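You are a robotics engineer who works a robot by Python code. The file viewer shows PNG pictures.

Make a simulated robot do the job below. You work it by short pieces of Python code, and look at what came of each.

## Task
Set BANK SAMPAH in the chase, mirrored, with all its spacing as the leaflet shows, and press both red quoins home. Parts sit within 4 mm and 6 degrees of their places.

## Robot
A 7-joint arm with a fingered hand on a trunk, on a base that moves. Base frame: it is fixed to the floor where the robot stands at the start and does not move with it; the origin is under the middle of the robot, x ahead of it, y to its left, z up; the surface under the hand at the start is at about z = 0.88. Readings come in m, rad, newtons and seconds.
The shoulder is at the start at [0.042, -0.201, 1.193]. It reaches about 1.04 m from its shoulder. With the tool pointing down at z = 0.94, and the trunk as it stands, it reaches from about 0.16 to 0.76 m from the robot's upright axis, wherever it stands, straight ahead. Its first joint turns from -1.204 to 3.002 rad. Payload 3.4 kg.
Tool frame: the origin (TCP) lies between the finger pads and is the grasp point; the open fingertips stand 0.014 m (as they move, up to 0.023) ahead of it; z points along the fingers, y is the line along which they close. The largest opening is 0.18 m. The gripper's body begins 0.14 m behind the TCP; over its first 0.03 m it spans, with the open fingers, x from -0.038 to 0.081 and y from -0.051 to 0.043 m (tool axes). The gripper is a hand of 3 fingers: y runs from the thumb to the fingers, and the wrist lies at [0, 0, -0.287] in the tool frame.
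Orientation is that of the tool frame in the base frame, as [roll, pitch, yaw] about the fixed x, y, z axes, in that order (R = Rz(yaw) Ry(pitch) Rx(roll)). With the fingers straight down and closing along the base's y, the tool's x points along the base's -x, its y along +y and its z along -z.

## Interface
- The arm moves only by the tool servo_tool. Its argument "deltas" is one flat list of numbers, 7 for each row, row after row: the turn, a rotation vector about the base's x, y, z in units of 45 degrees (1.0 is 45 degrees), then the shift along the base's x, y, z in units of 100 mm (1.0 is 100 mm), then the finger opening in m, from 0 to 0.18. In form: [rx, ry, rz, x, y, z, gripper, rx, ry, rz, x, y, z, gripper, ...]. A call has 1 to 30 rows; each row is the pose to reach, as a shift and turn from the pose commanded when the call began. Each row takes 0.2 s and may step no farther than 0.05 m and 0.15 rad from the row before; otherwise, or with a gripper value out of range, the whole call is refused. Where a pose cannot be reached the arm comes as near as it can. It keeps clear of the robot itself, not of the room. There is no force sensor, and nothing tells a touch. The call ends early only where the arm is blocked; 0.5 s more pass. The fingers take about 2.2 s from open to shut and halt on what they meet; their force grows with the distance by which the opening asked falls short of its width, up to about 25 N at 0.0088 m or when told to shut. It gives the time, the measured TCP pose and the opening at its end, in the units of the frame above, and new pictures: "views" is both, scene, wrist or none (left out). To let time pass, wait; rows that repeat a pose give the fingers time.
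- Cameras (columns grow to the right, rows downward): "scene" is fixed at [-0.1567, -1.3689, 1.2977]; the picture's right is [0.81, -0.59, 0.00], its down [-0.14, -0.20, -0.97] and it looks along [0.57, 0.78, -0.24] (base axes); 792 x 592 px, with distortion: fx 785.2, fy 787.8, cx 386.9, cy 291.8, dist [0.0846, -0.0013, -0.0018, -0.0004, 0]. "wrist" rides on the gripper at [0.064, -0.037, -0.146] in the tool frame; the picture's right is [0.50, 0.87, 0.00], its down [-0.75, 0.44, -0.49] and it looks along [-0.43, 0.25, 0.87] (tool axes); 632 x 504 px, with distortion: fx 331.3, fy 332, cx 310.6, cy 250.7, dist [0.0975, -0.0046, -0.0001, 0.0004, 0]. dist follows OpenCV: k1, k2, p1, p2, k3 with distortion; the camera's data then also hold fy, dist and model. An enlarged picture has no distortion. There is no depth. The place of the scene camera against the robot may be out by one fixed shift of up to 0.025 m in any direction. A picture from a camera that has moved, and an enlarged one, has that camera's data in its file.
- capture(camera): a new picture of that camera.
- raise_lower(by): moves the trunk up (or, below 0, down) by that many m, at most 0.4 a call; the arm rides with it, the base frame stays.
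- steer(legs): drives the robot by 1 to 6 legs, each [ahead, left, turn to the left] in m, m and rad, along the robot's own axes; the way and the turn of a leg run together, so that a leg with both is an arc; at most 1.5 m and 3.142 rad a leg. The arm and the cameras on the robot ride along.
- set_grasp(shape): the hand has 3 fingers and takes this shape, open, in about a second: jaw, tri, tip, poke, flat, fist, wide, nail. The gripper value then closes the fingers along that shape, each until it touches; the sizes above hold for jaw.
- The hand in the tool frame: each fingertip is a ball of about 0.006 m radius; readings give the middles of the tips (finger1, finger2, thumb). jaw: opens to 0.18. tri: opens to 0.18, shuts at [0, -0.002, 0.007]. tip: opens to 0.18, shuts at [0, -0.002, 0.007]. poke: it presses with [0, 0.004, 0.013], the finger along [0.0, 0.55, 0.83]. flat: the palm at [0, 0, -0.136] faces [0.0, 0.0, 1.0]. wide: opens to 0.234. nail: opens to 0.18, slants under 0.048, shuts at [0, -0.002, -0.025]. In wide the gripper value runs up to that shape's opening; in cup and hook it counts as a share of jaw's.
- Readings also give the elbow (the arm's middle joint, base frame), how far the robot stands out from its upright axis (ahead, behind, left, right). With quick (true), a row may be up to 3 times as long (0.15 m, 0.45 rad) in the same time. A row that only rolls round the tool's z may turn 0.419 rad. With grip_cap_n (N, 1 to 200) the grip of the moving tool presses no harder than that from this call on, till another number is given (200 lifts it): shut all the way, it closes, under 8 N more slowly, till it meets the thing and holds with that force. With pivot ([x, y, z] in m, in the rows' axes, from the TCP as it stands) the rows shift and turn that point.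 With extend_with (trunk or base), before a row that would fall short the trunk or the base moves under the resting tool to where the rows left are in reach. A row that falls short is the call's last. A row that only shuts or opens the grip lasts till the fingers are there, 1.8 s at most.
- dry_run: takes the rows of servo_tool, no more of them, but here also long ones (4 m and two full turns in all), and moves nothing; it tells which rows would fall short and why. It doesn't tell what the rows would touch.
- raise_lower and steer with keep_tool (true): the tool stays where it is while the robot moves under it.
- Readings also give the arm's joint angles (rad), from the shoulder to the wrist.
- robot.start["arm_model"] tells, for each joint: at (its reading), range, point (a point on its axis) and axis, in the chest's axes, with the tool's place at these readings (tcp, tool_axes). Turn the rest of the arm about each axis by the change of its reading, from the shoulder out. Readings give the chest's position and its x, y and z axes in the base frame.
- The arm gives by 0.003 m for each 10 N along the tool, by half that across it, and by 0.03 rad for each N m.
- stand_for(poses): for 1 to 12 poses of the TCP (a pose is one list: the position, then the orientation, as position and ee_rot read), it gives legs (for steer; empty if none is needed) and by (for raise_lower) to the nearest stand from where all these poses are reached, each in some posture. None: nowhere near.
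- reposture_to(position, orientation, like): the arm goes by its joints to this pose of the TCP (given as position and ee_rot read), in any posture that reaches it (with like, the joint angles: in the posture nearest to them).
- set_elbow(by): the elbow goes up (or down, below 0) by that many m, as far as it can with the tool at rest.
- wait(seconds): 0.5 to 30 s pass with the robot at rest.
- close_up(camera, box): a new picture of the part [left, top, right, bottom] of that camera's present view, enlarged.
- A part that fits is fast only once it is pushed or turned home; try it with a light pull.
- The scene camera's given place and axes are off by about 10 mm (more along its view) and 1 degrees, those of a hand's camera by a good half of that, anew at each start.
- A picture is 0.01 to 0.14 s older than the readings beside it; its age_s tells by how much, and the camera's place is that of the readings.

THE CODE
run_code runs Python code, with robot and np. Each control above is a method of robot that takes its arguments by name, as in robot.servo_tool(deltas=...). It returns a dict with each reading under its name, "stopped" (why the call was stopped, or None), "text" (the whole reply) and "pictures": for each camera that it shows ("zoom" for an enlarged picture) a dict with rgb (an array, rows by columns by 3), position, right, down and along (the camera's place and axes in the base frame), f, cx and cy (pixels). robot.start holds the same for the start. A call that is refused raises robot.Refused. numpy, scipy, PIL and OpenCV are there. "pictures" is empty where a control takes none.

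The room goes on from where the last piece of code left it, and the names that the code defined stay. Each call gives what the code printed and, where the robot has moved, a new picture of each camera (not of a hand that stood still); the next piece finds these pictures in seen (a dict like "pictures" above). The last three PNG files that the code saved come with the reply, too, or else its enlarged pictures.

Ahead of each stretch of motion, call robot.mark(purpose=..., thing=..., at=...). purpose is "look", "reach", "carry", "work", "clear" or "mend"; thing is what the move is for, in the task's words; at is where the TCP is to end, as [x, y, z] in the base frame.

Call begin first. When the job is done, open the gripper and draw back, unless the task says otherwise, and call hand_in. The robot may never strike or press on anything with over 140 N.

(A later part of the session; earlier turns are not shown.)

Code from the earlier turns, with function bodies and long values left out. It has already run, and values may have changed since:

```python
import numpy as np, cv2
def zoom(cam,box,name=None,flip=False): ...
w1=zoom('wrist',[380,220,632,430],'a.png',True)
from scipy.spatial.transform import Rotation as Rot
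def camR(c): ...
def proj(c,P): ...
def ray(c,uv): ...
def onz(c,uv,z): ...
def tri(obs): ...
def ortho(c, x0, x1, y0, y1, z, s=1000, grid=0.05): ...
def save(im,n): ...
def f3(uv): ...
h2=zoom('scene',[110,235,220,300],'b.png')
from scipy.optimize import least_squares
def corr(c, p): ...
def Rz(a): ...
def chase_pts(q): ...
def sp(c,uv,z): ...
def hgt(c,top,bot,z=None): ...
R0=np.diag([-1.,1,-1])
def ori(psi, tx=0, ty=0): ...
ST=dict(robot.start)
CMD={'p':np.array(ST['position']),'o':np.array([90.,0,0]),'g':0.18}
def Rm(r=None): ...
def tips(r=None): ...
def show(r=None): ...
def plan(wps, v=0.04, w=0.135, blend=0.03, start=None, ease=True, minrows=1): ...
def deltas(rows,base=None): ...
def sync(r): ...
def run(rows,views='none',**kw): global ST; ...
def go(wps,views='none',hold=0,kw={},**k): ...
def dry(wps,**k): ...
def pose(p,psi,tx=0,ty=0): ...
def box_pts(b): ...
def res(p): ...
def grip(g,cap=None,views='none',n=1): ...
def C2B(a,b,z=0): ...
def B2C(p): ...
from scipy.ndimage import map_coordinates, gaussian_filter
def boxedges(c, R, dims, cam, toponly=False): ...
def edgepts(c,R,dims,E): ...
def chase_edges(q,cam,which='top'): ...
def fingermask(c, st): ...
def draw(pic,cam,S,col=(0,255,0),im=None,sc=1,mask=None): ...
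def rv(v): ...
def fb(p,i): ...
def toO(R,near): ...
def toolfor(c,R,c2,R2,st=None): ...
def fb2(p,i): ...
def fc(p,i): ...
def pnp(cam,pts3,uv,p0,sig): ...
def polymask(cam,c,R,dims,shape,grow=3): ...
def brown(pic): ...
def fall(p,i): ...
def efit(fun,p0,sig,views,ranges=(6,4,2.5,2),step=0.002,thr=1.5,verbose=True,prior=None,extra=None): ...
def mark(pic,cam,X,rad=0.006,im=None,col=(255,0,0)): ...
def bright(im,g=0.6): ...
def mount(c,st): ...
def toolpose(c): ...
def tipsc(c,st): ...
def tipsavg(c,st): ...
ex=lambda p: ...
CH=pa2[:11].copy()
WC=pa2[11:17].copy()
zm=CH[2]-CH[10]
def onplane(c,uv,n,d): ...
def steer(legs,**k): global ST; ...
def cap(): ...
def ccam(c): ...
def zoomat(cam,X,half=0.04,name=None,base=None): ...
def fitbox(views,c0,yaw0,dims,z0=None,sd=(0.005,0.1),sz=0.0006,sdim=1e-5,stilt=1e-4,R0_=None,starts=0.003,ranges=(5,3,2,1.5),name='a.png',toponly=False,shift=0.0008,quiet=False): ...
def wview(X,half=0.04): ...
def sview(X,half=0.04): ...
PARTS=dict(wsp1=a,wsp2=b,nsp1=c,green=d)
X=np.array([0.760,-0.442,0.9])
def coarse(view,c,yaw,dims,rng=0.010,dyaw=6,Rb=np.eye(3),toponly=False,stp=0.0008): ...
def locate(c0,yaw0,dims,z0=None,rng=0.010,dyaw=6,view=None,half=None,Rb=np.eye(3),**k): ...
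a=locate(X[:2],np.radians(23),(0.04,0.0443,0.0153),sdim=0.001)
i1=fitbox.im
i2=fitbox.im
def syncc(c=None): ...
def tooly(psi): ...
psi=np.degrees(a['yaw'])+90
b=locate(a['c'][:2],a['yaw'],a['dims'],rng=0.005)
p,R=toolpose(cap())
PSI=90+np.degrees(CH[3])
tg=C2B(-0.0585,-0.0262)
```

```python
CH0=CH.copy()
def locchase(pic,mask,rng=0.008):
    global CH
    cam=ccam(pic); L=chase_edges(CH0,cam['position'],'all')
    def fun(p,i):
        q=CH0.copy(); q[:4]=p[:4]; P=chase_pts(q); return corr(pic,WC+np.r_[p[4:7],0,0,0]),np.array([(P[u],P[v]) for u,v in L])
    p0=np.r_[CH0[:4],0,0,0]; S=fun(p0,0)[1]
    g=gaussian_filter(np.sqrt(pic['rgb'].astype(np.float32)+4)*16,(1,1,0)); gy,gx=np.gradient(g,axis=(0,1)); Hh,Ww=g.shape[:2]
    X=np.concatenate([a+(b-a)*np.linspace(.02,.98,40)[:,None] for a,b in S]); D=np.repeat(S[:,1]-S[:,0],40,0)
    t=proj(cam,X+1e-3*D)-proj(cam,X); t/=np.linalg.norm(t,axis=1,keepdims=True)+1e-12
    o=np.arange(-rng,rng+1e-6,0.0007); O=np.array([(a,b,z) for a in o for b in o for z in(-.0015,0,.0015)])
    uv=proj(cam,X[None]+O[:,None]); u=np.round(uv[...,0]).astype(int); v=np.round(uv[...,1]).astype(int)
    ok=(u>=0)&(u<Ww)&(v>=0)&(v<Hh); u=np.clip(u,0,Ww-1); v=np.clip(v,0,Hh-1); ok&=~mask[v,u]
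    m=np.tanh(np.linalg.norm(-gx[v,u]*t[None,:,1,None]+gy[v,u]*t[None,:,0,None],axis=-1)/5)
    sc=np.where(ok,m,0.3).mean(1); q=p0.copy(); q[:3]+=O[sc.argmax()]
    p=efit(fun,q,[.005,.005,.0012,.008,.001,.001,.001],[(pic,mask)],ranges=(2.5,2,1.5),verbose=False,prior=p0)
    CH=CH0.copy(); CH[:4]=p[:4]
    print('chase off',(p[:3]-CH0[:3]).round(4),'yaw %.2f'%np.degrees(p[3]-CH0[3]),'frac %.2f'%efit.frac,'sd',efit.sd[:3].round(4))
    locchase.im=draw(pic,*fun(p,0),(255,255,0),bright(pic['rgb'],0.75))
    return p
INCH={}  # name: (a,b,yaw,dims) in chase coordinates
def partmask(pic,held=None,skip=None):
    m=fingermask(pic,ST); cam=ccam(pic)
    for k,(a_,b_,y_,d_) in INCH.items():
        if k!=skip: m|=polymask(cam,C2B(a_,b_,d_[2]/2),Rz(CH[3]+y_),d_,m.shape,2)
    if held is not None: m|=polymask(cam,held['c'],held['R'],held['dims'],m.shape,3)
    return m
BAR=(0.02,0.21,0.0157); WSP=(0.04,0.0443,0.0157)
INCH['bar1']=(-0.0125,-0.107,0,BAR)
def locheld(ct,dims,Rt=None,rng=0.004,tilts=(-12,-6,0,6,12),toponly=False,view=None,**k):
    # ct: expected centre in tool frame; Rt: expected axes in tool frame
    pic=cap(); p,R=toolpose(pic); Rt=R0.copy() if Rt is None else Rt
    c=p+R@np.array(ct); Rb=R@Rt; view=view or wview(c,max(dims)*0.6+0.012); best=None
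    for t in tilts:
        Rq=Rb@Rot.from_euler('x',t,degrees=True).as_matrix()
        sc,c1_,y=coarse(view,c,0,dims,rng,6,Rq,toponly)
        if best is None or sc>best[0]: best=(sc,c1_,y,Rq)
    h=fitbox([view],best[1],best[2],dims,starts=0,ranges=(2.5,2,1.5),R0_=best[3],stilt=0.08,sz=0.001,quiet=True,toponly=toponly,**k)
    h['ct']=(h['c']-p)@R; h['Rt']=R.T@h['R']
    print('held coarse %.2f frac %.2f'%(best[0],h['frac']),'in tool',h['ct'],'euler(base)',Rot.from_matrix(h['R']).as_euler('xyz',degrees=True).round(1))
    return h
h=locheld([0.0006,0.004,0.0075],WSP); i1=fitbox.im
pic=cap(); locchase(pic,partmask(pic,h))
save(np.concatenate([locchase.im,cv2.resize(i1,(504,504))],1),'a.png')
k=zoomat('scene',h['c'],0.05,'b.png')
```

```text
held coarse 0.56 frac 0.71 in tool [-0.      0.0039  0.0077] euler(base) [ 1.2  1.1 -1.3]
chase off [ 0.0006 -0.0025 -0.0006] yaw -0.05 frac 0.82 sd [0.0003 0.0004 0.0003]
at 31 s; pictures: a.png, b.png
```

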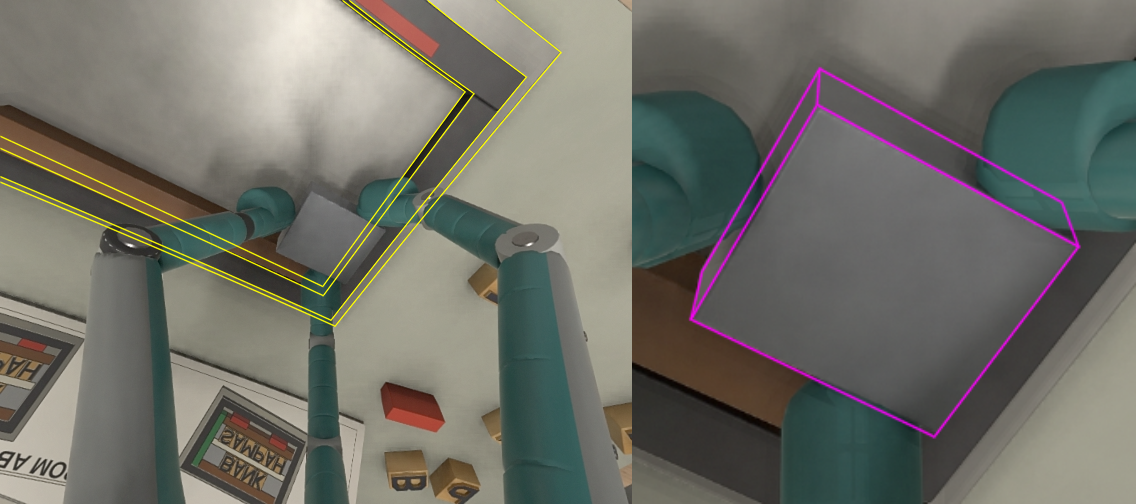

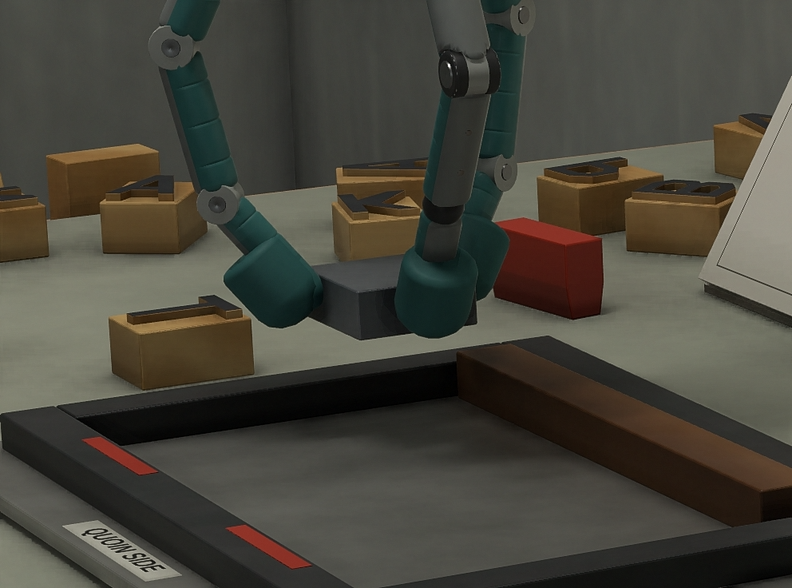

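```python
def placepose(h,a_,b_,dz=0.0,yaw=0.0,level=False):
    # tool pose that puts the held part at chase (a,b); keeps the tool upright unless level
    p,R=toolpose(cap()); c2=C2B(a_,b_,h['dims'][2]/2+dz)
    if level: R2=Rz(CH[3]+yaw)@h['Rt'].T
    else:
        Ro=ori(CMD['o'][0])@h['Rt']; y=np.arctan2(Ro[1,0]-Ro[0,1],Ro[0,0]+Ro[1,1]); d=(CH[3]+yaw-y+np.pi)%(2*np.pi)-np.pi
        R2=Rz(d)@ori(CMD['o'][0])
    return c2-R2@h['ct'],toO(R2,CMD['o'][0])
EY=Rz(CH0[3])[:,1]; EX=Rz(CH0[3])[:,0]; EZ=np.array([0,0,1.])
p,o=placepose(h,-0.0578,-0.0228,0.0002); print(p,o)
syncc()
r=go([(p-0.005*EY+0.022*EZ,o,None),(p-0.004*EY+0.001*EZ,o,None),(p,o,None)],v=0.012,blend=[0.008,0.003]); show()
robot.mark(purpose='clear',thing='wide grey spacer',at=[float(x) for x in p])
r=grip(0.058,None,'both'); show()
pic=cap(); locchase(pic,partmask(pic,dict(c=C2B(-0.0578,-0.0228,0.008),R=Rz(CH[3]),dims=WSP)))
def inchase(name,a_,b_,dims,rng=0.004,**k):
    c=C2B(a_,b_,dims[2]/2); z=zoomat('wrist',c,max(dims)*0.6+0.012); m=fingermask(z,ST)
    f=locate(c,CH[3],dims,rng=rng,view=(z,m),quiet=True,**k); q=B2C(f['c']); INCH[name]=(q[0],q[1],f['yaw']-CH[3],tuple(dims))
    print(name,'a %.1f b %.1f yaw %.1f  | head %.1f left %.1f right %.1f frac %.2f'%(q[0]*1e3,q[1]*1e3,np.degrees(f['yaw']-CH[3]),(q[0]+dims[0]/2)*1e3,(q[1]+dims[1]/2)*1e3,(q[1]-dims[1]/2)*1e3,f['frac']))
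    return f
inchase('wspL',-0.0578,-0.0228,WSP)
```

```text
[ 0.4434 -0.0222  0.9158] [87.4226  0.      0.    ]
t 32.4 p [ 0.4433 -0.0196  0.9175] psi 87.6 z [ 0.004 -0.005 -1.   ] g 0.0416 stop None
  tips [[0.0241, 0.0129, 0.0063], [-0.0229, 0.0118, 0.0067], [0.0005, -0.0229, 0.0061]] 
  q [1.892, 1.044, -1.794, 2.011, -1.478, 1.51, 2.562] elbow [0.2562, -0.3183, 1.2278] base [0.0018, 0.1983, -0.005] chest [0.0287, 0.1927, 1.1837]
t 34.1 p [ 0.4411 -0.0182  0.9178] psi 87.7 z [ 0.001 -0.002 -1.   ] g 0.0558 stop None
  tips [[0.0299, 0.016, 0.0086], [-0.028, 0.0167, 0.0069], [-0.0003, -0.0353, 0.0076]] 
  q [1.892, 1.042, -1.794, 2.012, -1.477, 1.51, 2.562] elbow [0.2616, -0.3212, 1.2278] base [0.0018, 0.1984, -0.005] chest [0.0286, 0.1925, 1.1833]
chase off [ 0.0005 -0.002   0.0003] yaw -0.00 frac 0.73 sd [0.0002 0.0004 0.0003]
wspL a -57.5 b -23.1 yaw 0.4  | head -37.5 left -1.0 right -45.3 frac 0.73
at 34 s; pictures: scene, wrist, a.png
```

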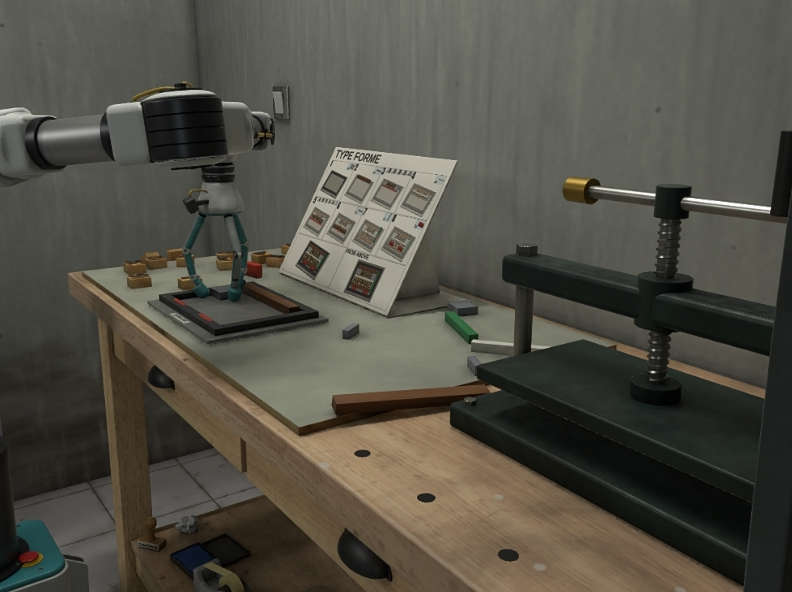

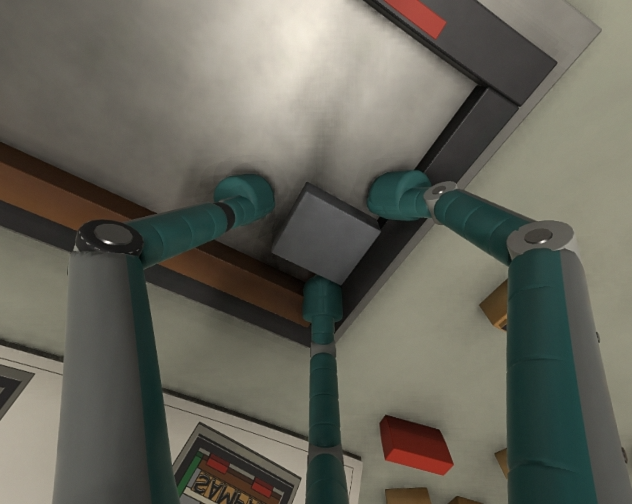

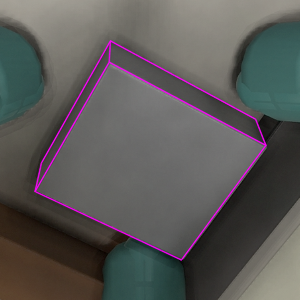

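```python
SORT=(0.04,0.0305,0.020)
robot.mark(purpose='reach',thing='sort K',at=[0.565,0.25,0.917])
syncc()
r=go([(CMD['p']+[0,0,0.045],None,None),([0.52,0.22,1.02],110,0.064)],views='both',blend=0.03); show()
W3=cap(); W3ST=dict(ST)
z=zoom('wrist',[0,60,632,504])
save(bright(ortho(ccam(W3),0.3,0.92,0.05,0.5,zm+0.023,1700),0.8),'a.png')
```

```text
t 36.4 p [0.5216 0.2216 1.0182] psi 109.7 z [ 0.002  0.003 -1.   ] g 0.0634 stop None
  tips [[0.0327, 0.0186, 0.0079], [-0.0329, 0.0185, 0.0074], [0.0, -0.0386, 0.0072]] 
  q [1.915, 0.367, -1.651, 1.513, -1.325, 1.602, 2.363] elbow [0.3977, -0.1107, 1.2917] base [0.0018, 0.1984, -0.005] chest [0.0267, 0.1956, 1.1933]
at 36 s; pictures: scene, wrist, a.png
```

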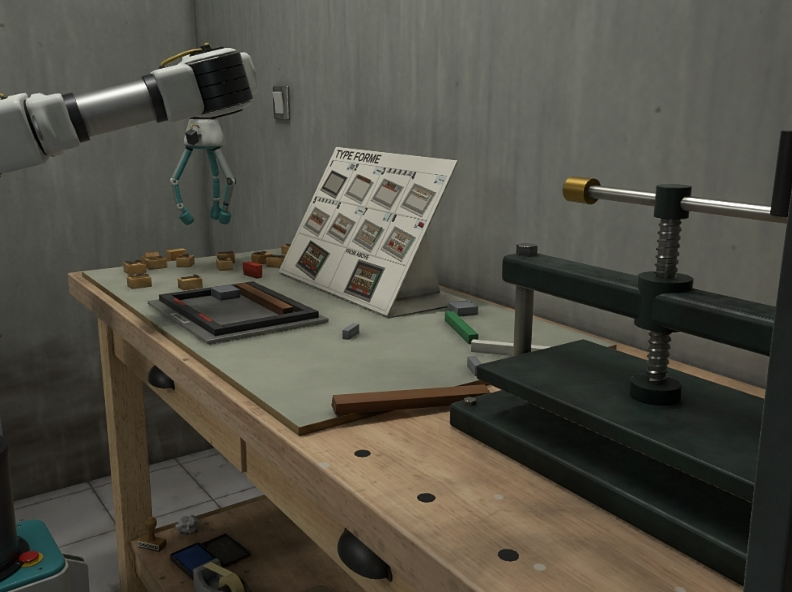

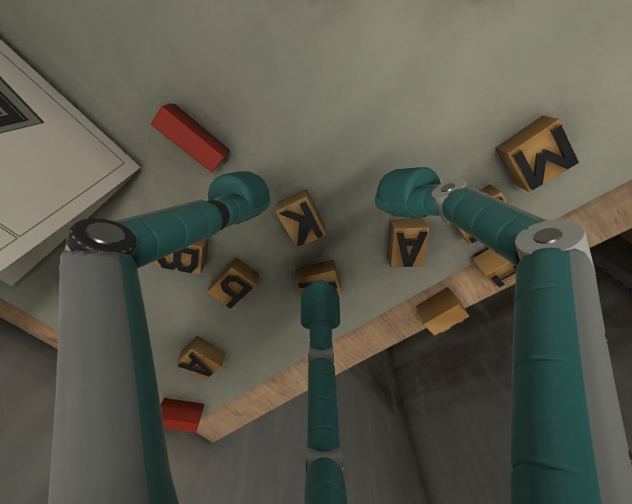

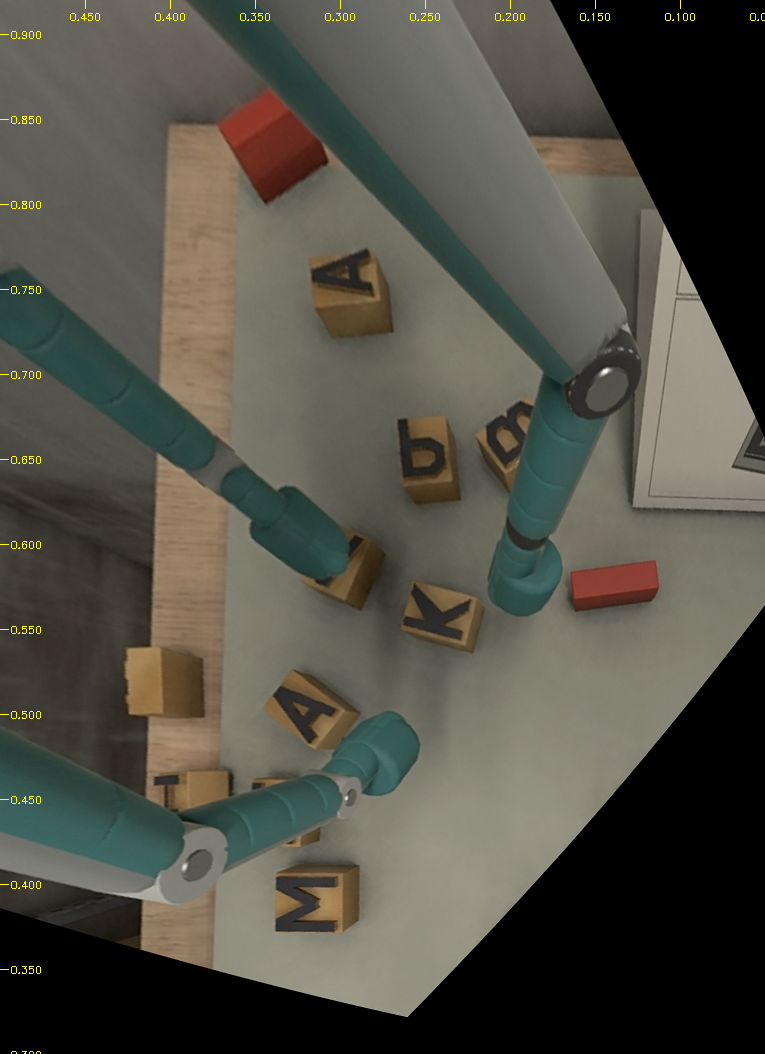

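```python
k=zoom('wrist',[400,230,540,345]); kS=k; save(bright(k['rgb'],0.7),'a.png')
k=zoom('wrist',[245,170,355,258]); save(bright(k['rgb'],0.7),'b.png')
k=zoom('wrist',[140,325,260,445]); kQ=k; save(bright(k['rgb'],0.7),'c.png')
```

```text
at 36 s; pictures: a.png, b.png, c.png
```

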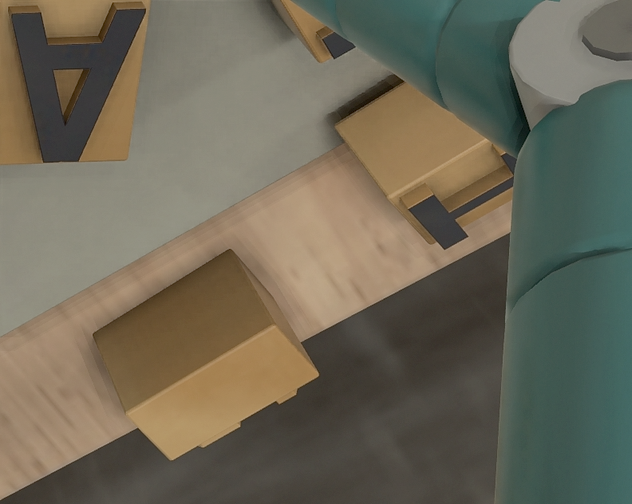

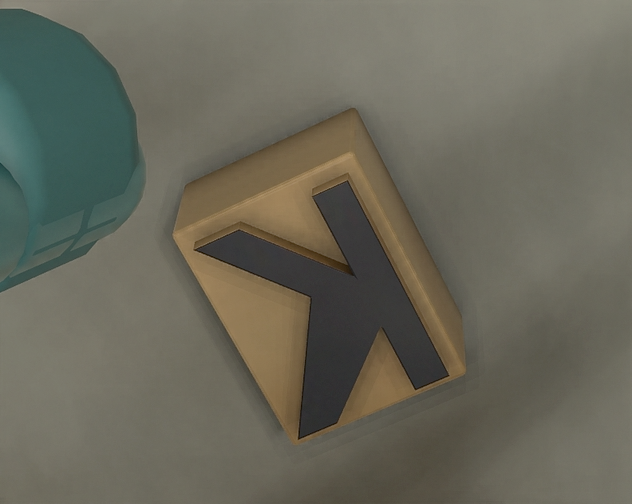

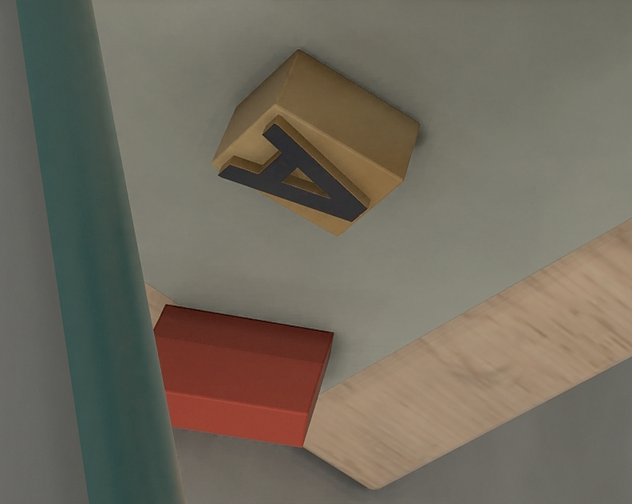

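```python
ims=[]
for nm,c0,up,dm in [('K',(0.558,0.241),-102,SORT),('A1',(0.503,0.317),52,SORT),('M',(0.389,0.318),90,(0.04,0.0365,0.02)),('P',(0.653,0.251),183,SORT),('A3',(0.755,0.297),95,SORT)]:
    print(nm,end=' '); PARTS[nm]=locate(c0,np.radians(up),dm,rng=0.007,dyaw=10,sdim=0.001); ims.append(fitbox.im)
print('Q1',end=' ');PARTS['Q1']=locate((0.577,0.140),np.radians(7),(0.017,0.05,0.028),sdim=0.002,toponly=True); ims.append(fitbox.im)
save(np.r_[np.concatenate(ims[:3],1),np.concatenate(ims[3:],1)],'a.png')
```

```text
K coarse 0.89 [0.0026 0.0026 0.    ] fit c [0.5607 0.2435 0.904 ] yaw -104.7 tilt [0. 0.] dims [0.0396 0.0298 0.0195] frac 0.84 moved [ 0.0001 -0.0001 -0.0001] shifts []
A1 coarse 0.79 [0.0002 0.0066 0.    ] fit c [0.5031 0.3243 0.904 ] yaw 52.3 tilt [0. 0.] dims [0.0399 0.0297 0.0197] frac 0.86 moved [-0.0001  0.0007 -0.    ] shifts []
M coarse 0.96 [-0.0006  0.0026  0.    ] fit c [0.388  0.3213 0.904 ] yaw 89.7 tilt [0. 0.] dims [0.0401 0.0353 0.0191] frac 0.89 moved [-0.0004  0.0007 -0.0001] shifts []
P coarse 0.89 [0.0042 0.0018 0.    ] fit c [0.6576 0.2523 0.904 ] yaw 185.9 tilt [0. 0.] dims [0.0399 0.0292 0.0196] frac 0.86 moved [ 0.0004 -0.0005 -0.0001] shifts []
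A3 coarse 0.56 [0.0042 0.0026 0.    ] fit c [0.76   0.3    0.9041] yaw 95.8 tilt [-0. -0.] dims [0.04   0.0305 0.0196] frac 0.91 moved [0.0008 0.0004 0.    ] shifts []
Q1 coarse 0.90 [ 0.0004 -0.0012  0.    ] fit c [0.5772 0.1395 0.9081] yaw 7.7 tilt [-0.  0.] dims [0.0159 0.0503 0.028 ] frac 1.00 moved [-0.0002  0.0007 -0.    ] shifts []
at 36 s; pictures: a.png
```

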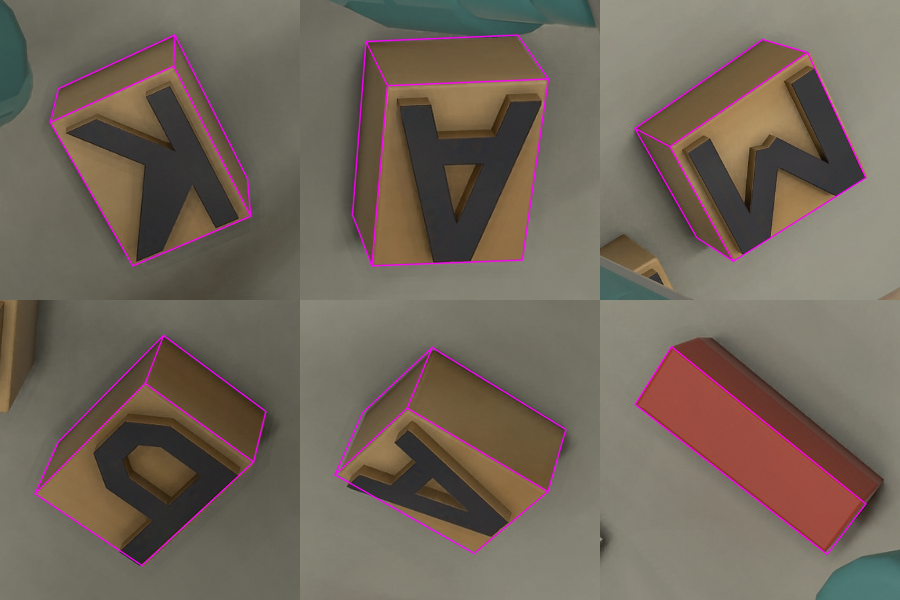

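```python
SORT=(0.04,0.030,0.020); SM=(0.04,0.036,0.02); QU=(0.016,0.05,0.028)
ims=[]
wc=ccam(w1)
for nm,uv,uvup,dm in [('A2',(297,293),(265,305),SORT),('B',(500,281),(527,279),SORT)]:
    P=onz(wc,[f3(uv),f3(uvup)],zm+0.022); up=np.arctan2(*(P[1]-P[0])[1::-1])
    print(nm,end=' '); PARTS[nm]=locate(P[0,:2],up,dm,rng=0.006,dyaw=14,view=(w1,None)); ims.append(fitbox.im)
P=sp(h2,[(250,230),(280,245),(406,232)],zm+0.02); X=(P[0]+P[2])/2; print(P)
PARTS['N']=locate(X[:2],0,SORT,rng=0.01,dyaw=14,view=(h2,None)); ims.append(fitbox.im)
save(np.concatenate(ims,1),'a.png')
def boxdist(X,b):
    q=np.abs((X-b['c'])@b['R'])[...,:2]-np.array(b['dims'][:2])/2
    return np.linalg.norm(np.maximum(q,0),axis=-1)+np.minimum(q.max(-1),0)
def clear(p,psi,g,skip=()):
    r=g/2+0.006
    for az in (psi-60,psi+60,psi+180):
        X=p+r*tooly(az); d={k:boxdist(X,b)-0.0067 for k,b in PARTS.items() if k not in skip}; k=sorted(d,key=d.get)[:2]
        print('  tip',X[:2].round(3),[(n,round(d[n]*1e3,1)) for n in k])
a=PARTS['K']; pe=np.degrees(a['yaw'])+90; p=a['c']-0.0075*tooly(pe); clear(p,pe,0.064)
```

```text
A2 coarse 0.95 [-0.002   0.0036  0.    ] fit c [0.5934 0.3048 0.904 ] yaw 156.8 tilt [0. 0.] dims [0.04 0.03 0.02] frac 0.80 moved [ 0.0004  0.     -0.0001] shifts []
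B coarse 0.96 [0.0004 0.0012 0.    ] fit c [0.668  0.1959 0.904 ] yaw -53.4 tilt [ 0. -0.] dims [0.04 0.03 0.02] frac 0.79 moved [ 0.0002 -0.0002 -0.0001] shifts []
[[0.4202 0.3471 0.9141]
 [0.4199 0.3204 0.9141]
 [0.4577 0.3162 0.9141]]
coarse 0.90 [-0.0012 -0.0028  0.    ] fit c [0.4382 0.3319 0.9042] yaw -3.2 tilt [-0. -0.] dims [0.04 0.03 0.02] frac 0.68 moved [0.0005 0.0031 0.0002] shifts []
  tip [0.563 0.209] [('K', np.float64(6.4)), ('Q1', np.float64(38.6))]
  tip [0.58  0.272] [('K', np.float64(6.4)), ('A2', np.float64(13.3))]
  tip [0.517 0.255] [('K', np.float64(23.9)), ('A1', np.float64(39.8))]
at 36 s; pictures: a.png
```

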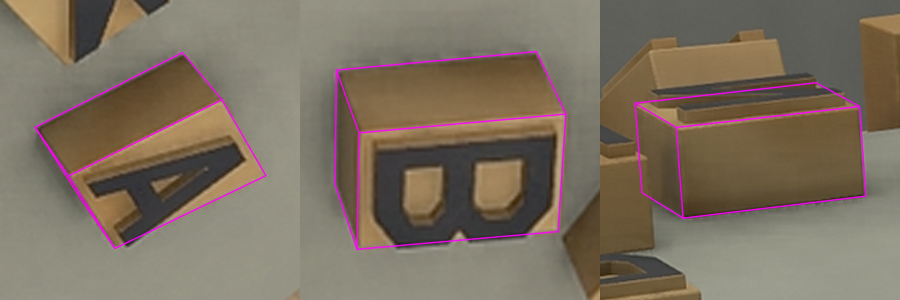

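```python
def nearpsi(pe,cur): return pe+120*np.round((cur-pe)/120)
def pick(a,psi,off=0.0075,hz=0.013,z0=None,g=None,cap_=8,v=0.03):
    pe=np.degrees(a['yaw'])+90; p=a['c']-off*tooly(pe); p[2]=a['c'][2]-a['dims'][2]/2+hz+0.0072
    assert abs((psi-pe+60)%120-60)<1e-3
    syncc()
    go([(p+[0,0,0.04],psi,g),(p,psi,g)] if CMD['p'][2]>p[2]+0.055 else [(p+[0,0,0.024],psi,g),(p,psi,g)],v=v,blend=0.012)
    grip(0,cap_,'both'); show()
    R=ori(psi); return (a['c']-p)@R, R.T@a['R']
a=PARTS['K']; psi=nearpsi(np.degrees(a['yaw'])+90,110); print(psi)
ct,Rt=pick(a,psi)
h=locheld(ct,SORT,Rt,tilts=(0,)); print(ct)
```

```text
105.25408059102301
t 39.6 p [0.5525 0.2458 0.9148] psi 105.2 z [ 0.004  0.002 -1.   ] g 0.0375 stop None
  tips [[0.0131, 0.008, 0.0081], [-0.0262, 0.0154, 0.0089], [0.0001, -0.0286, 0.0083]] 
  q [1.773, 0.29, -1.73, 1.41, -1.433, 1.471, 2.409] elbow [0.4165, -0.0832, 1.2344] base [0.0018, 0.1984, -0.005] chest [0.0268, 0.1957, 1.1933]
held coarse 0.61 frac 0.61 in tool [-0.0066 -0.0039  0.012 ] euler(base) [  -0.2    0.6 -104.9]
[-0.0065 -0.0037  0.0105]
at 40 s; pictures: scene, wrist, a.png
```

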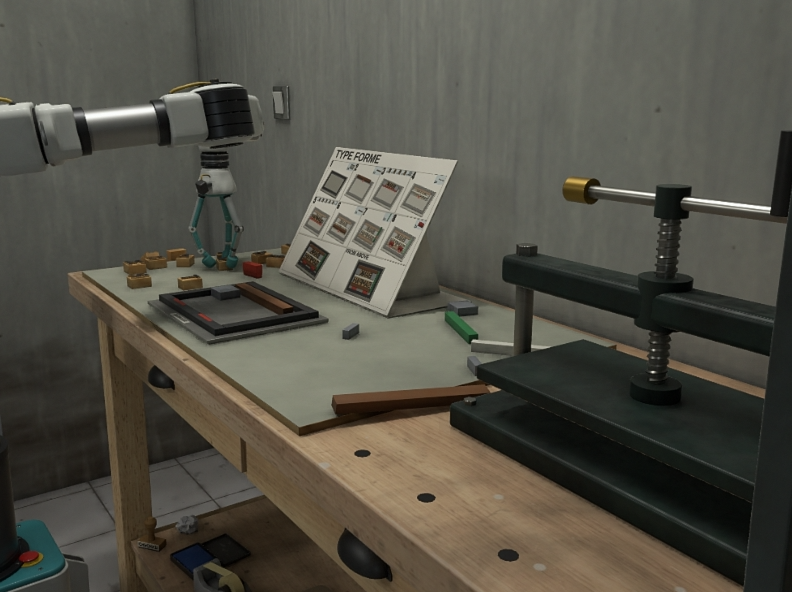

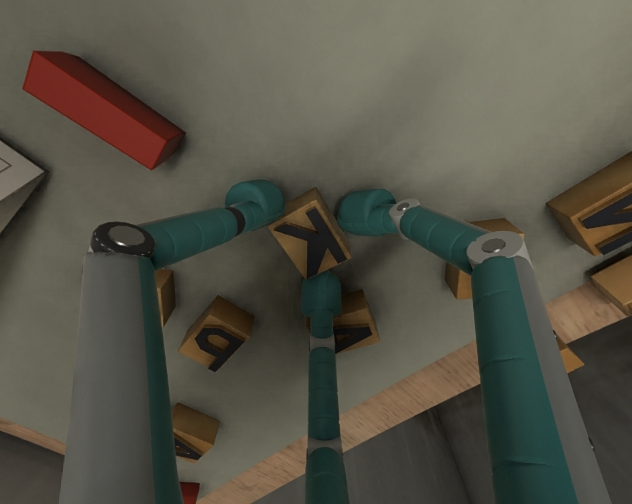

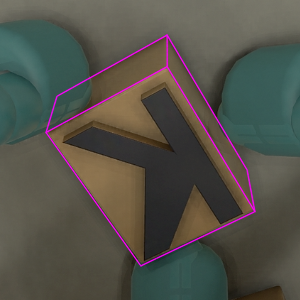

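```python
def carry(ct,Rt,dims,a_,b_,via=(),hover=0.028,zc=0.965,thing='',lift=0.03):
    # tool heading that turns the part square to the chase
    Ro=ori(CMD['o'][0])@Rt; y=np.degrees(np.arctan2(Ro[1,0],Ro[0,0])); d=(np.degrees(CH0[3])-y+180)%360-180
    psi=CMD['o'][0]+d
    if psi<75: psi+=360
    if psi>400: psi-=360
    p=C2B(a_,b_,dims[2]/2)-ori(psi)@ct
    robot.mark(purpose='carry',thing=thing,at=[float(x) for x in p])
    syncc(); s=CMD['p'].copy(); o0=CMD['o'][0]
    wp=[([s[0],s[1],zc],o0,None)]+[(v,o0+(psi-o0)*(i+1)/(len(via)+1),None) for i,v in enumerate(via)]+[(np.r_[p[:2]-0.004*EY[:2],max(zc-0.005,p[2]+hover+0.01)],psi,None),(p-0.004*EY+hover*EZ,psi,None)]
    go(wp,views='both',blend=[0.02]+[0.06]*len(via)+[0.02]); show()
carry(h['ct'],Rt,SORT,-0.0575,-0.0603,thing='sort K')
h=locheld(h['ct'],SORT,Rt,tilts=(-6,0,6)); i1=fitbox.im
pic=cap(); locchase(pic,partmask(pic,h))
save(np.concatenate([locchase.im,cv2.resize(i1,(504,504))],1),'a.png')
```

```text
t 44.0 p [ 0.4421 -0.0673  0.9497] psi 208.2 z [ 0.002  0.003 -1.   ] g 0.0332 stop None
  tips [[0.0036, 0.0032, 0.0041], [-0.0222, 0.0111, 0.0061], [0.0003, -0.0242, 0.0062]] 
  q [1.756, 1.162, -1.606, 1.983, -1.503, 1.618, 0.326] elbow [0.2208, -0.3443, 1.2213] base [0.0017, 0.1984, -0.005] chest [0.0238, 0.1931, 1.2001]
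held coarse 0.39 frac 0.33 in tool [-0.0083 -0.006   0.012 ] euler(base) [ 8.  -0.3 -7.6]
chase off [-0.0014 -0.0009  0.0011] yaw 0.13 frac 0.84 sd [0.0003 0.0003 0.0002]
at 44 s; pictures: scene, wrist, a.png
```

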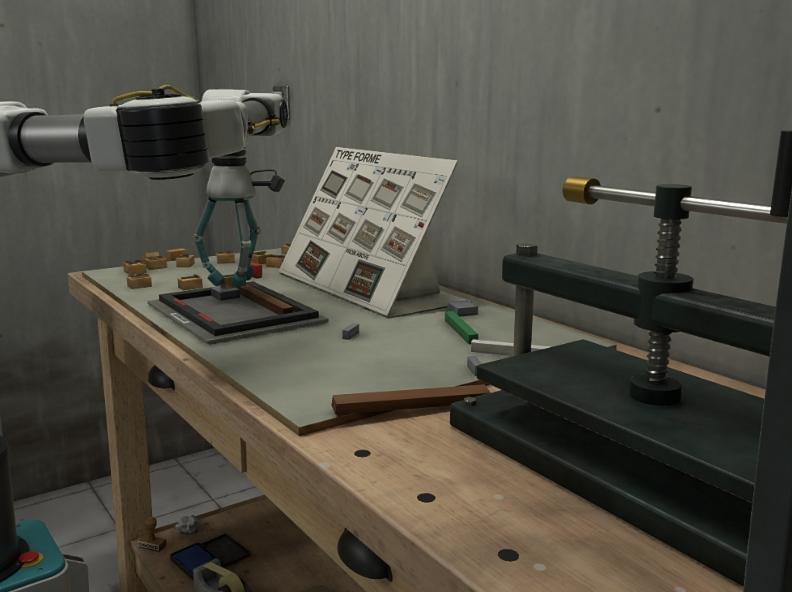

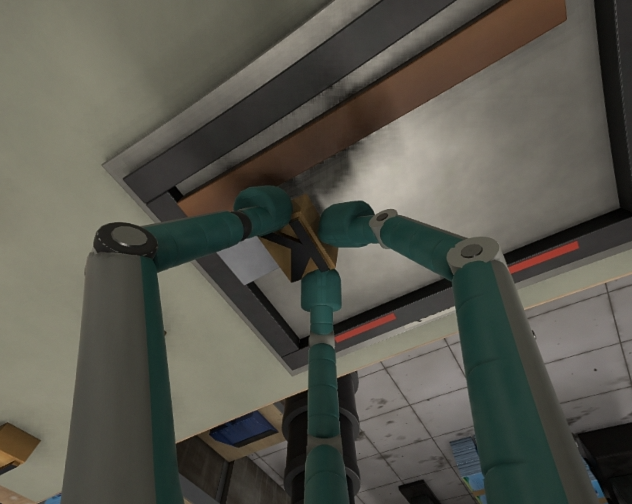

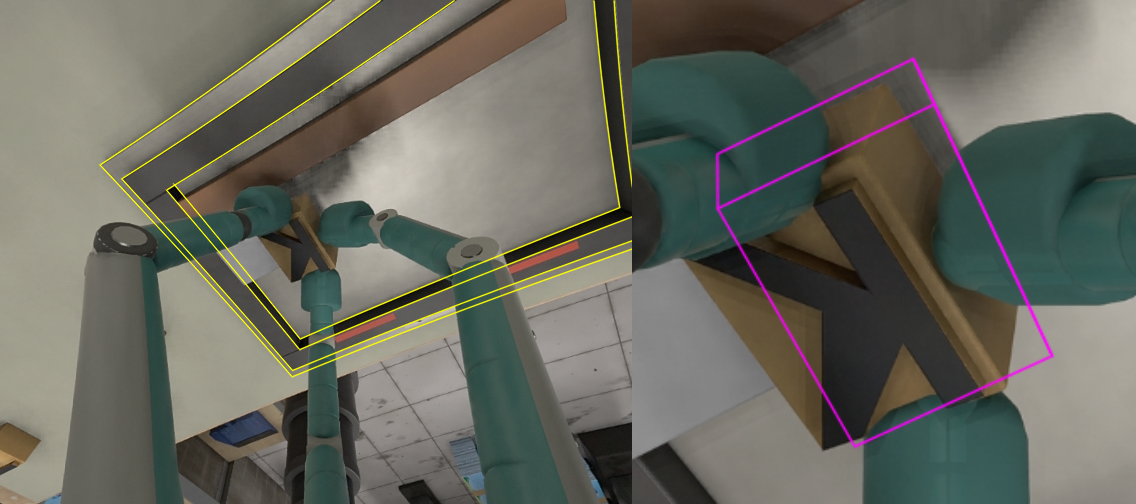

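```python
k=zoom('scene',[190,250,276,314]); kk=k; save(bright(k['rgb'],0.7),'a.png')
k=zoom('wrist',[235,175,375,300]); kw_=k; save(bright(k['rgb'],0.7),'b.png')
```

```text
at 44 s; pictures: a.png, b.png
```

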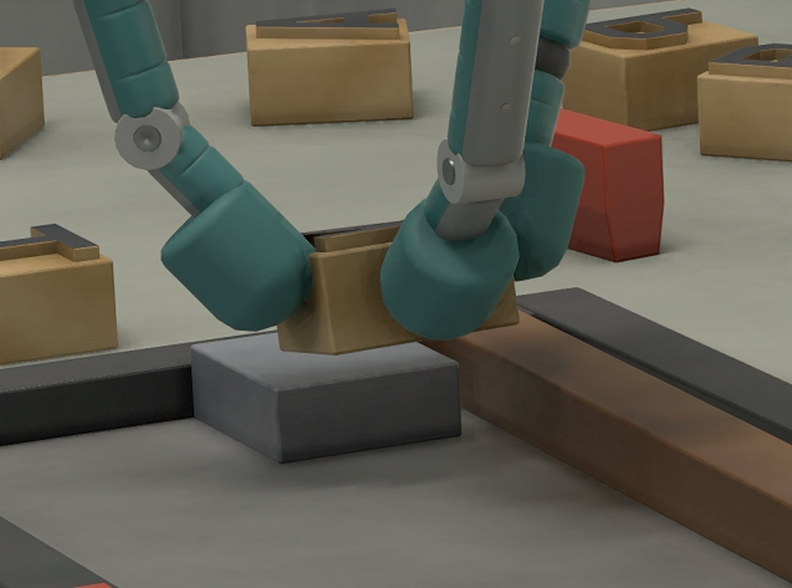

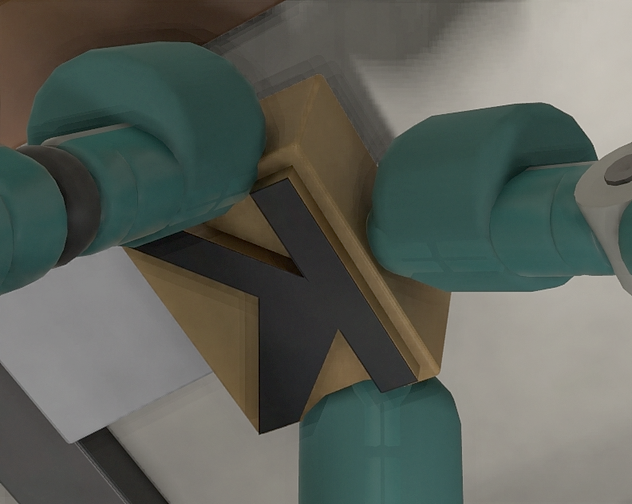

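```python
def pnp2(obs,p0,sig):
    # obs: (cam,local point,uv); scene gets a small free shift
    def f(p):
        r=[]
        for c,X,uv in obs:
            sc=c['position'][1]<-1.2
            r+=list((proj(ccam(c),rv(p[3:6])@np.array(X)+p[:3]+(p[6:9] if sc else 0))-uv)/3)
        return np.r_[r,(p-p0)/sig]
    s=least_squares(f,p0,x_scale=sig); return s.x,s.fun
hx,hy,hz=0.02,0.015,0.01
obs=[(kw_,(hx,-hy,hz),(302,145)),(kw_,(hx,-hy,-hz),(322,72)),(kw_,(-hx,-hy,hz),(441,375)),(kw_,(-hx,hy,hz),(259,433)),(kw_,(-hx,-hy,-hz),(452,285)),
     (kk,(-hx,-hy,-hz),(335,354)),(kk,(-hx,hy,-hz),(279,350)),(kk,(hx,-hy,-hz),(519,323)),(kk,(-hx,-hy,hz),(326,254))]
pk,e=pnp2(obs,np.r_[h['c'],-0.2,0,-0.03,0,0,0],np.r_[[.01]*3,[.3]*3,[.002]*3]); print(pk,e.round(1),np.degrees(pk[3:6]))
p,R=toolpose(cap()); h=dict(c=pk[:3],R=rv(pk[3:6]),dims=SORT); h['ct']=(h['c']-p)@R; h['Rt']=R.T@h['R']; print(h['ct'],(tipsc(cap(),ST)-h['c'])@h['R'])
save(draw(kw_,ccam(kw_),edgepts(h['c'],h['R'],SORT,boxedges(h['c'],h['R'],SORT,kw_['position']))),'a.png')
```

```text
[ 0.4405 -0.0526  0.9371 -0.1708 -0.0312 -0.057   0.0018 -0.0005  0.0006] [-1.  -0.7  0.2 -0.3  0.4 -0.7  0.4  0.3  0.1  1.4 -0.1  0.3  0.7 -0.3  1.2 -0.5 -2.   0.5 -0.1  0.6 -0.2  0.1 -0.1 -0.1  0.9 -0.2  0.3] [-9.7837 -1.7857 -3.2643]
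[-0.0136 -0.0077  0.0136] [[ 0.     -0.0217  0.0059]
 [-0.0202 -0.0038  0.0077]
 [ 0.0216 -0.0044  0.006 ]]
at 44 s; pictures: a.png
```

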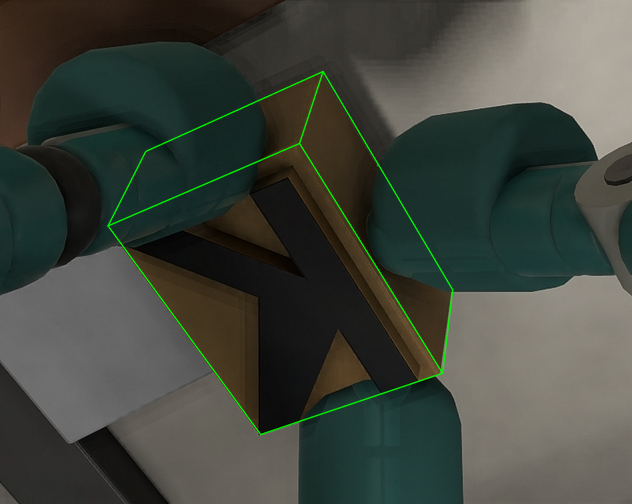

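```python
def leveled(h,pinch):
    # pose the part takes when it turns flat about the pinch point
    y=np.arctan2(h['R'][1,0],h['R'][0,0]); Rl=Rz(y); c=pinch+Rl@h['R'].T@(h['c']-pinch)
    p,R=toolpose(cap()); return dict(c=c,R=Rl,dims=h['dims'],ct=(c-p)@R,Rt=R.T@Rl)
def place(h,a_,b_,thing,g=0.058,slide=0.005,dz=0.0,cap_=None):
    p,o=placepose(h,a_,b_,dz); syncc()
    go([(p-slide*EY+0.020*EZ,o,None),(p-slide*EY+0.0005*EZ,o,None),(p,o,None)],v=0.012,blend=[0.008,0.002]); show()
    robot.mark(purpose='clear',thing=thing,at=[float(x) for x in p])
    grip(g,cap_,'both'); show()
    pic=cap(); locchase(pic,partmask(pic,dict(c=C2B(a_,b_,h['dims'][2]/2),R=Rz(CH[3]),dims=h['dims'])))
T=tipsc(cap(),ST); hl=leveled(h,(T[1]+T[2])/2); print(hl['ct'])
place(hl,-0.0575,-0.0598,'sort K',slide=0.007)
inchase('K',-0.0575,-0.0603,SORT); i1=fitbox.im
inchase('wspL',-0.0575,-0.023,WSP); save(np.concatenate([i1,fitbox.im],1),'a.png')
```

```text
[-0.0148 -0.0081  0.013 ]
t 45.5 p [ 0.4426 -0.0686  0.9254] psi 209.2 z [ 0.011  0.    -1.   ] g 0.0338 stop None
  tips [[0.0036, 0.0032, 0.0041], [-0.0219, 0.0127, 0.0054], [0.0003, -0.0242, 0.0062]] 
  q [1.712, 1.171, -1.62, 1.99, -1.546, 1.574, 0.302] elbow [0.217, -0.344, 1.212] base [0.0018, 0.1984, -0.005] chest [0.0235, 0.1929, 1.2001]
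t 47.2 p [ 0.4396 -0.0702  0.9255] psi 209.4 z [ 0.012  0.001 -1.   ] g 0.0602 stop None
  tips [[0.0295, 0.0173, 0.0077], [-0.0316, 0.018, 0.0059], [-0.0006, -0.037, 0.0076]] 
  q [1.712, 1.173, -1.62, 1.993, -1.546, 1.574, 0.304] elbow [0.217, -0.344, 1.212] base [0.0018, 0.1984, -0.005] chest [0.022, 0.1923, 1.2004]
chase off [-0.0014 -0.0002 -0.0004] yaw 0.08 frac 0.83 sd [0.0002 0.0003 0.0002]
K a -57.4 b -60.7 yaw -0.2  | head -37.4 left -45.7 right -75.7 frac 0.84
wspL a -57.8 b -21.7 yaw 0.1  | head -37.8 left 0.4 right -43.9 frac 0.52
at 47 s; pictures: scene, wrist, a.png
```

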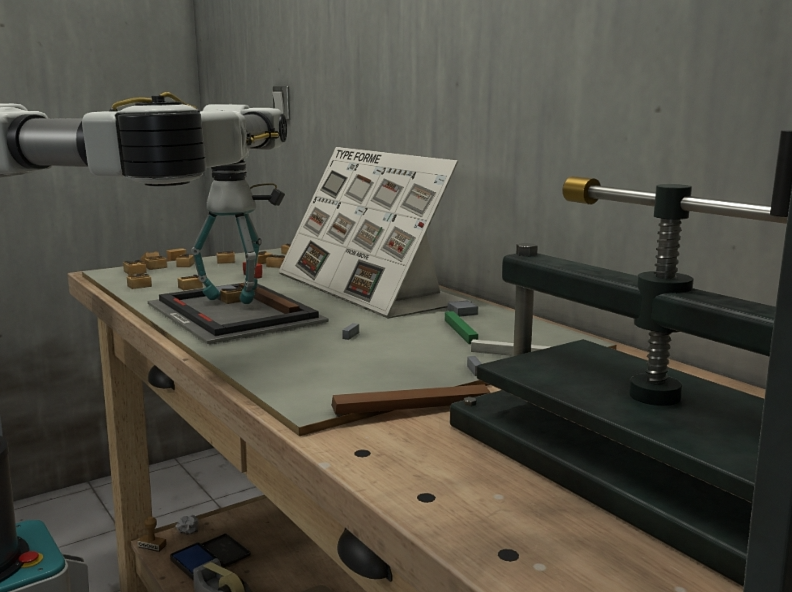

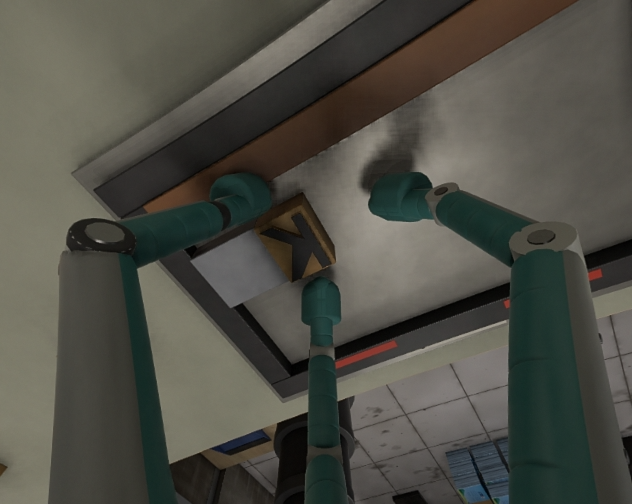

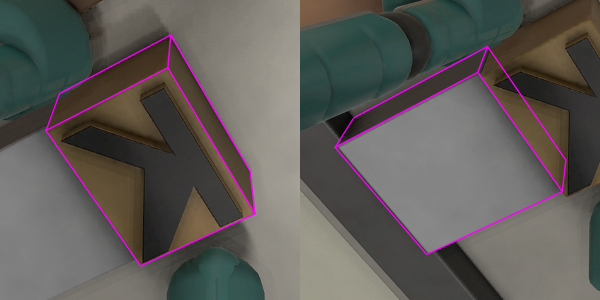

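```python
WSP=(0.04,0.045,0.0157); del PARTS['K'], PARTS['wsp2']
def leave(to,psi,g,up=0.04,via=(),thing='',at=None,**k):
    robot.mark(purpose='reach',thing=thing,at=[float(x) for x in (to if at is None else at)])
    syncc(); s=CMD['p'].copy(); o0=CMD['o'][0]
    wp=[(s+[0,0,up],[o0,CMD['o'][1],CMD['o'][2]],None)]+[(v,o0+((psi if np.isscalar(psi) else psi[0])-o0)*(i+1)/(len(via)+1),g) for i,v in enumerate(via)]+[(to,psi,g)]
    go(wp,views='both',blend=[0.018]+[0.06]*len(via),**k); show()
leave([0.442,0.332,0.972],177,0.05,thing='sort N',at=[0.44,0.332,0.914])
W4=cap(); W4ST=dict(ST)
ims=[]
for nm in ('N','A1','M'):
    b=PARTS[nm]; print(nm,end=' '); PARTS[nm]=locate(b['c'][:2],b['yaw'],SM if nm=='M' else SORT,rng=0.006); ims.append(fitbox.im)
save(np.concatenate(ims,1),'a.png')
save(bright(ortho(ccam(W4),0.33,0.58,0.26,0.47,zm+0.023,3000,0.025),0.8),'b.png')
```

```text
t 50.4 p [0.4416 0.3327 0.972 ] psi 177.0 z [-0.009 -0.003 -1.   ] g 0.0509 stop None
  tips [[0.0266, 0.0168, 0.0069], [-0.027, 0.0155, 0.0063], [-0.0003, -0.032, 0.0073]] 
  q [1.784, 0.127, -1.597, 1.55, -1.419, 1.573, 1.471] elbow [0.4213, -0.0215, 1.2573] base [0.0018, 0.1983, -0.005] chest [0.0238, 0.1956, 1.2011]
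N coarse 0.69 [0.0028 0.006  0.    ] fit c [0.4407 0.3393 0.9039] yaw -2.6 tilt [0. 0.] dims [0.04 0.03 0.02] frac 0.48 moved [-0.0003  0.0014 -0.0002] shifts []
A1 coarse 0.92 [-0.002  -0.0012  0.    ] fit c [0.5015 0.3234 0.9035] yaw 52.3 tilt [-0.  0.] dims [0.04 0.03 0.02] frac 0.79 moved [ 0.0004  0.0003 -0.0005] shifts []
M coarse 0.47 [-0.0004 -0.002   0.    ] fit c [0.386 0.32  0.904] yaw 89.3 tilt [-0. -0.] dims [0.04  0.036 0.02 ] frac 0.84 moved [-0.0016  0.0008 -0.0001] shifts []
at 50 s; pictures: scene, wrist, a.png, b.png
```

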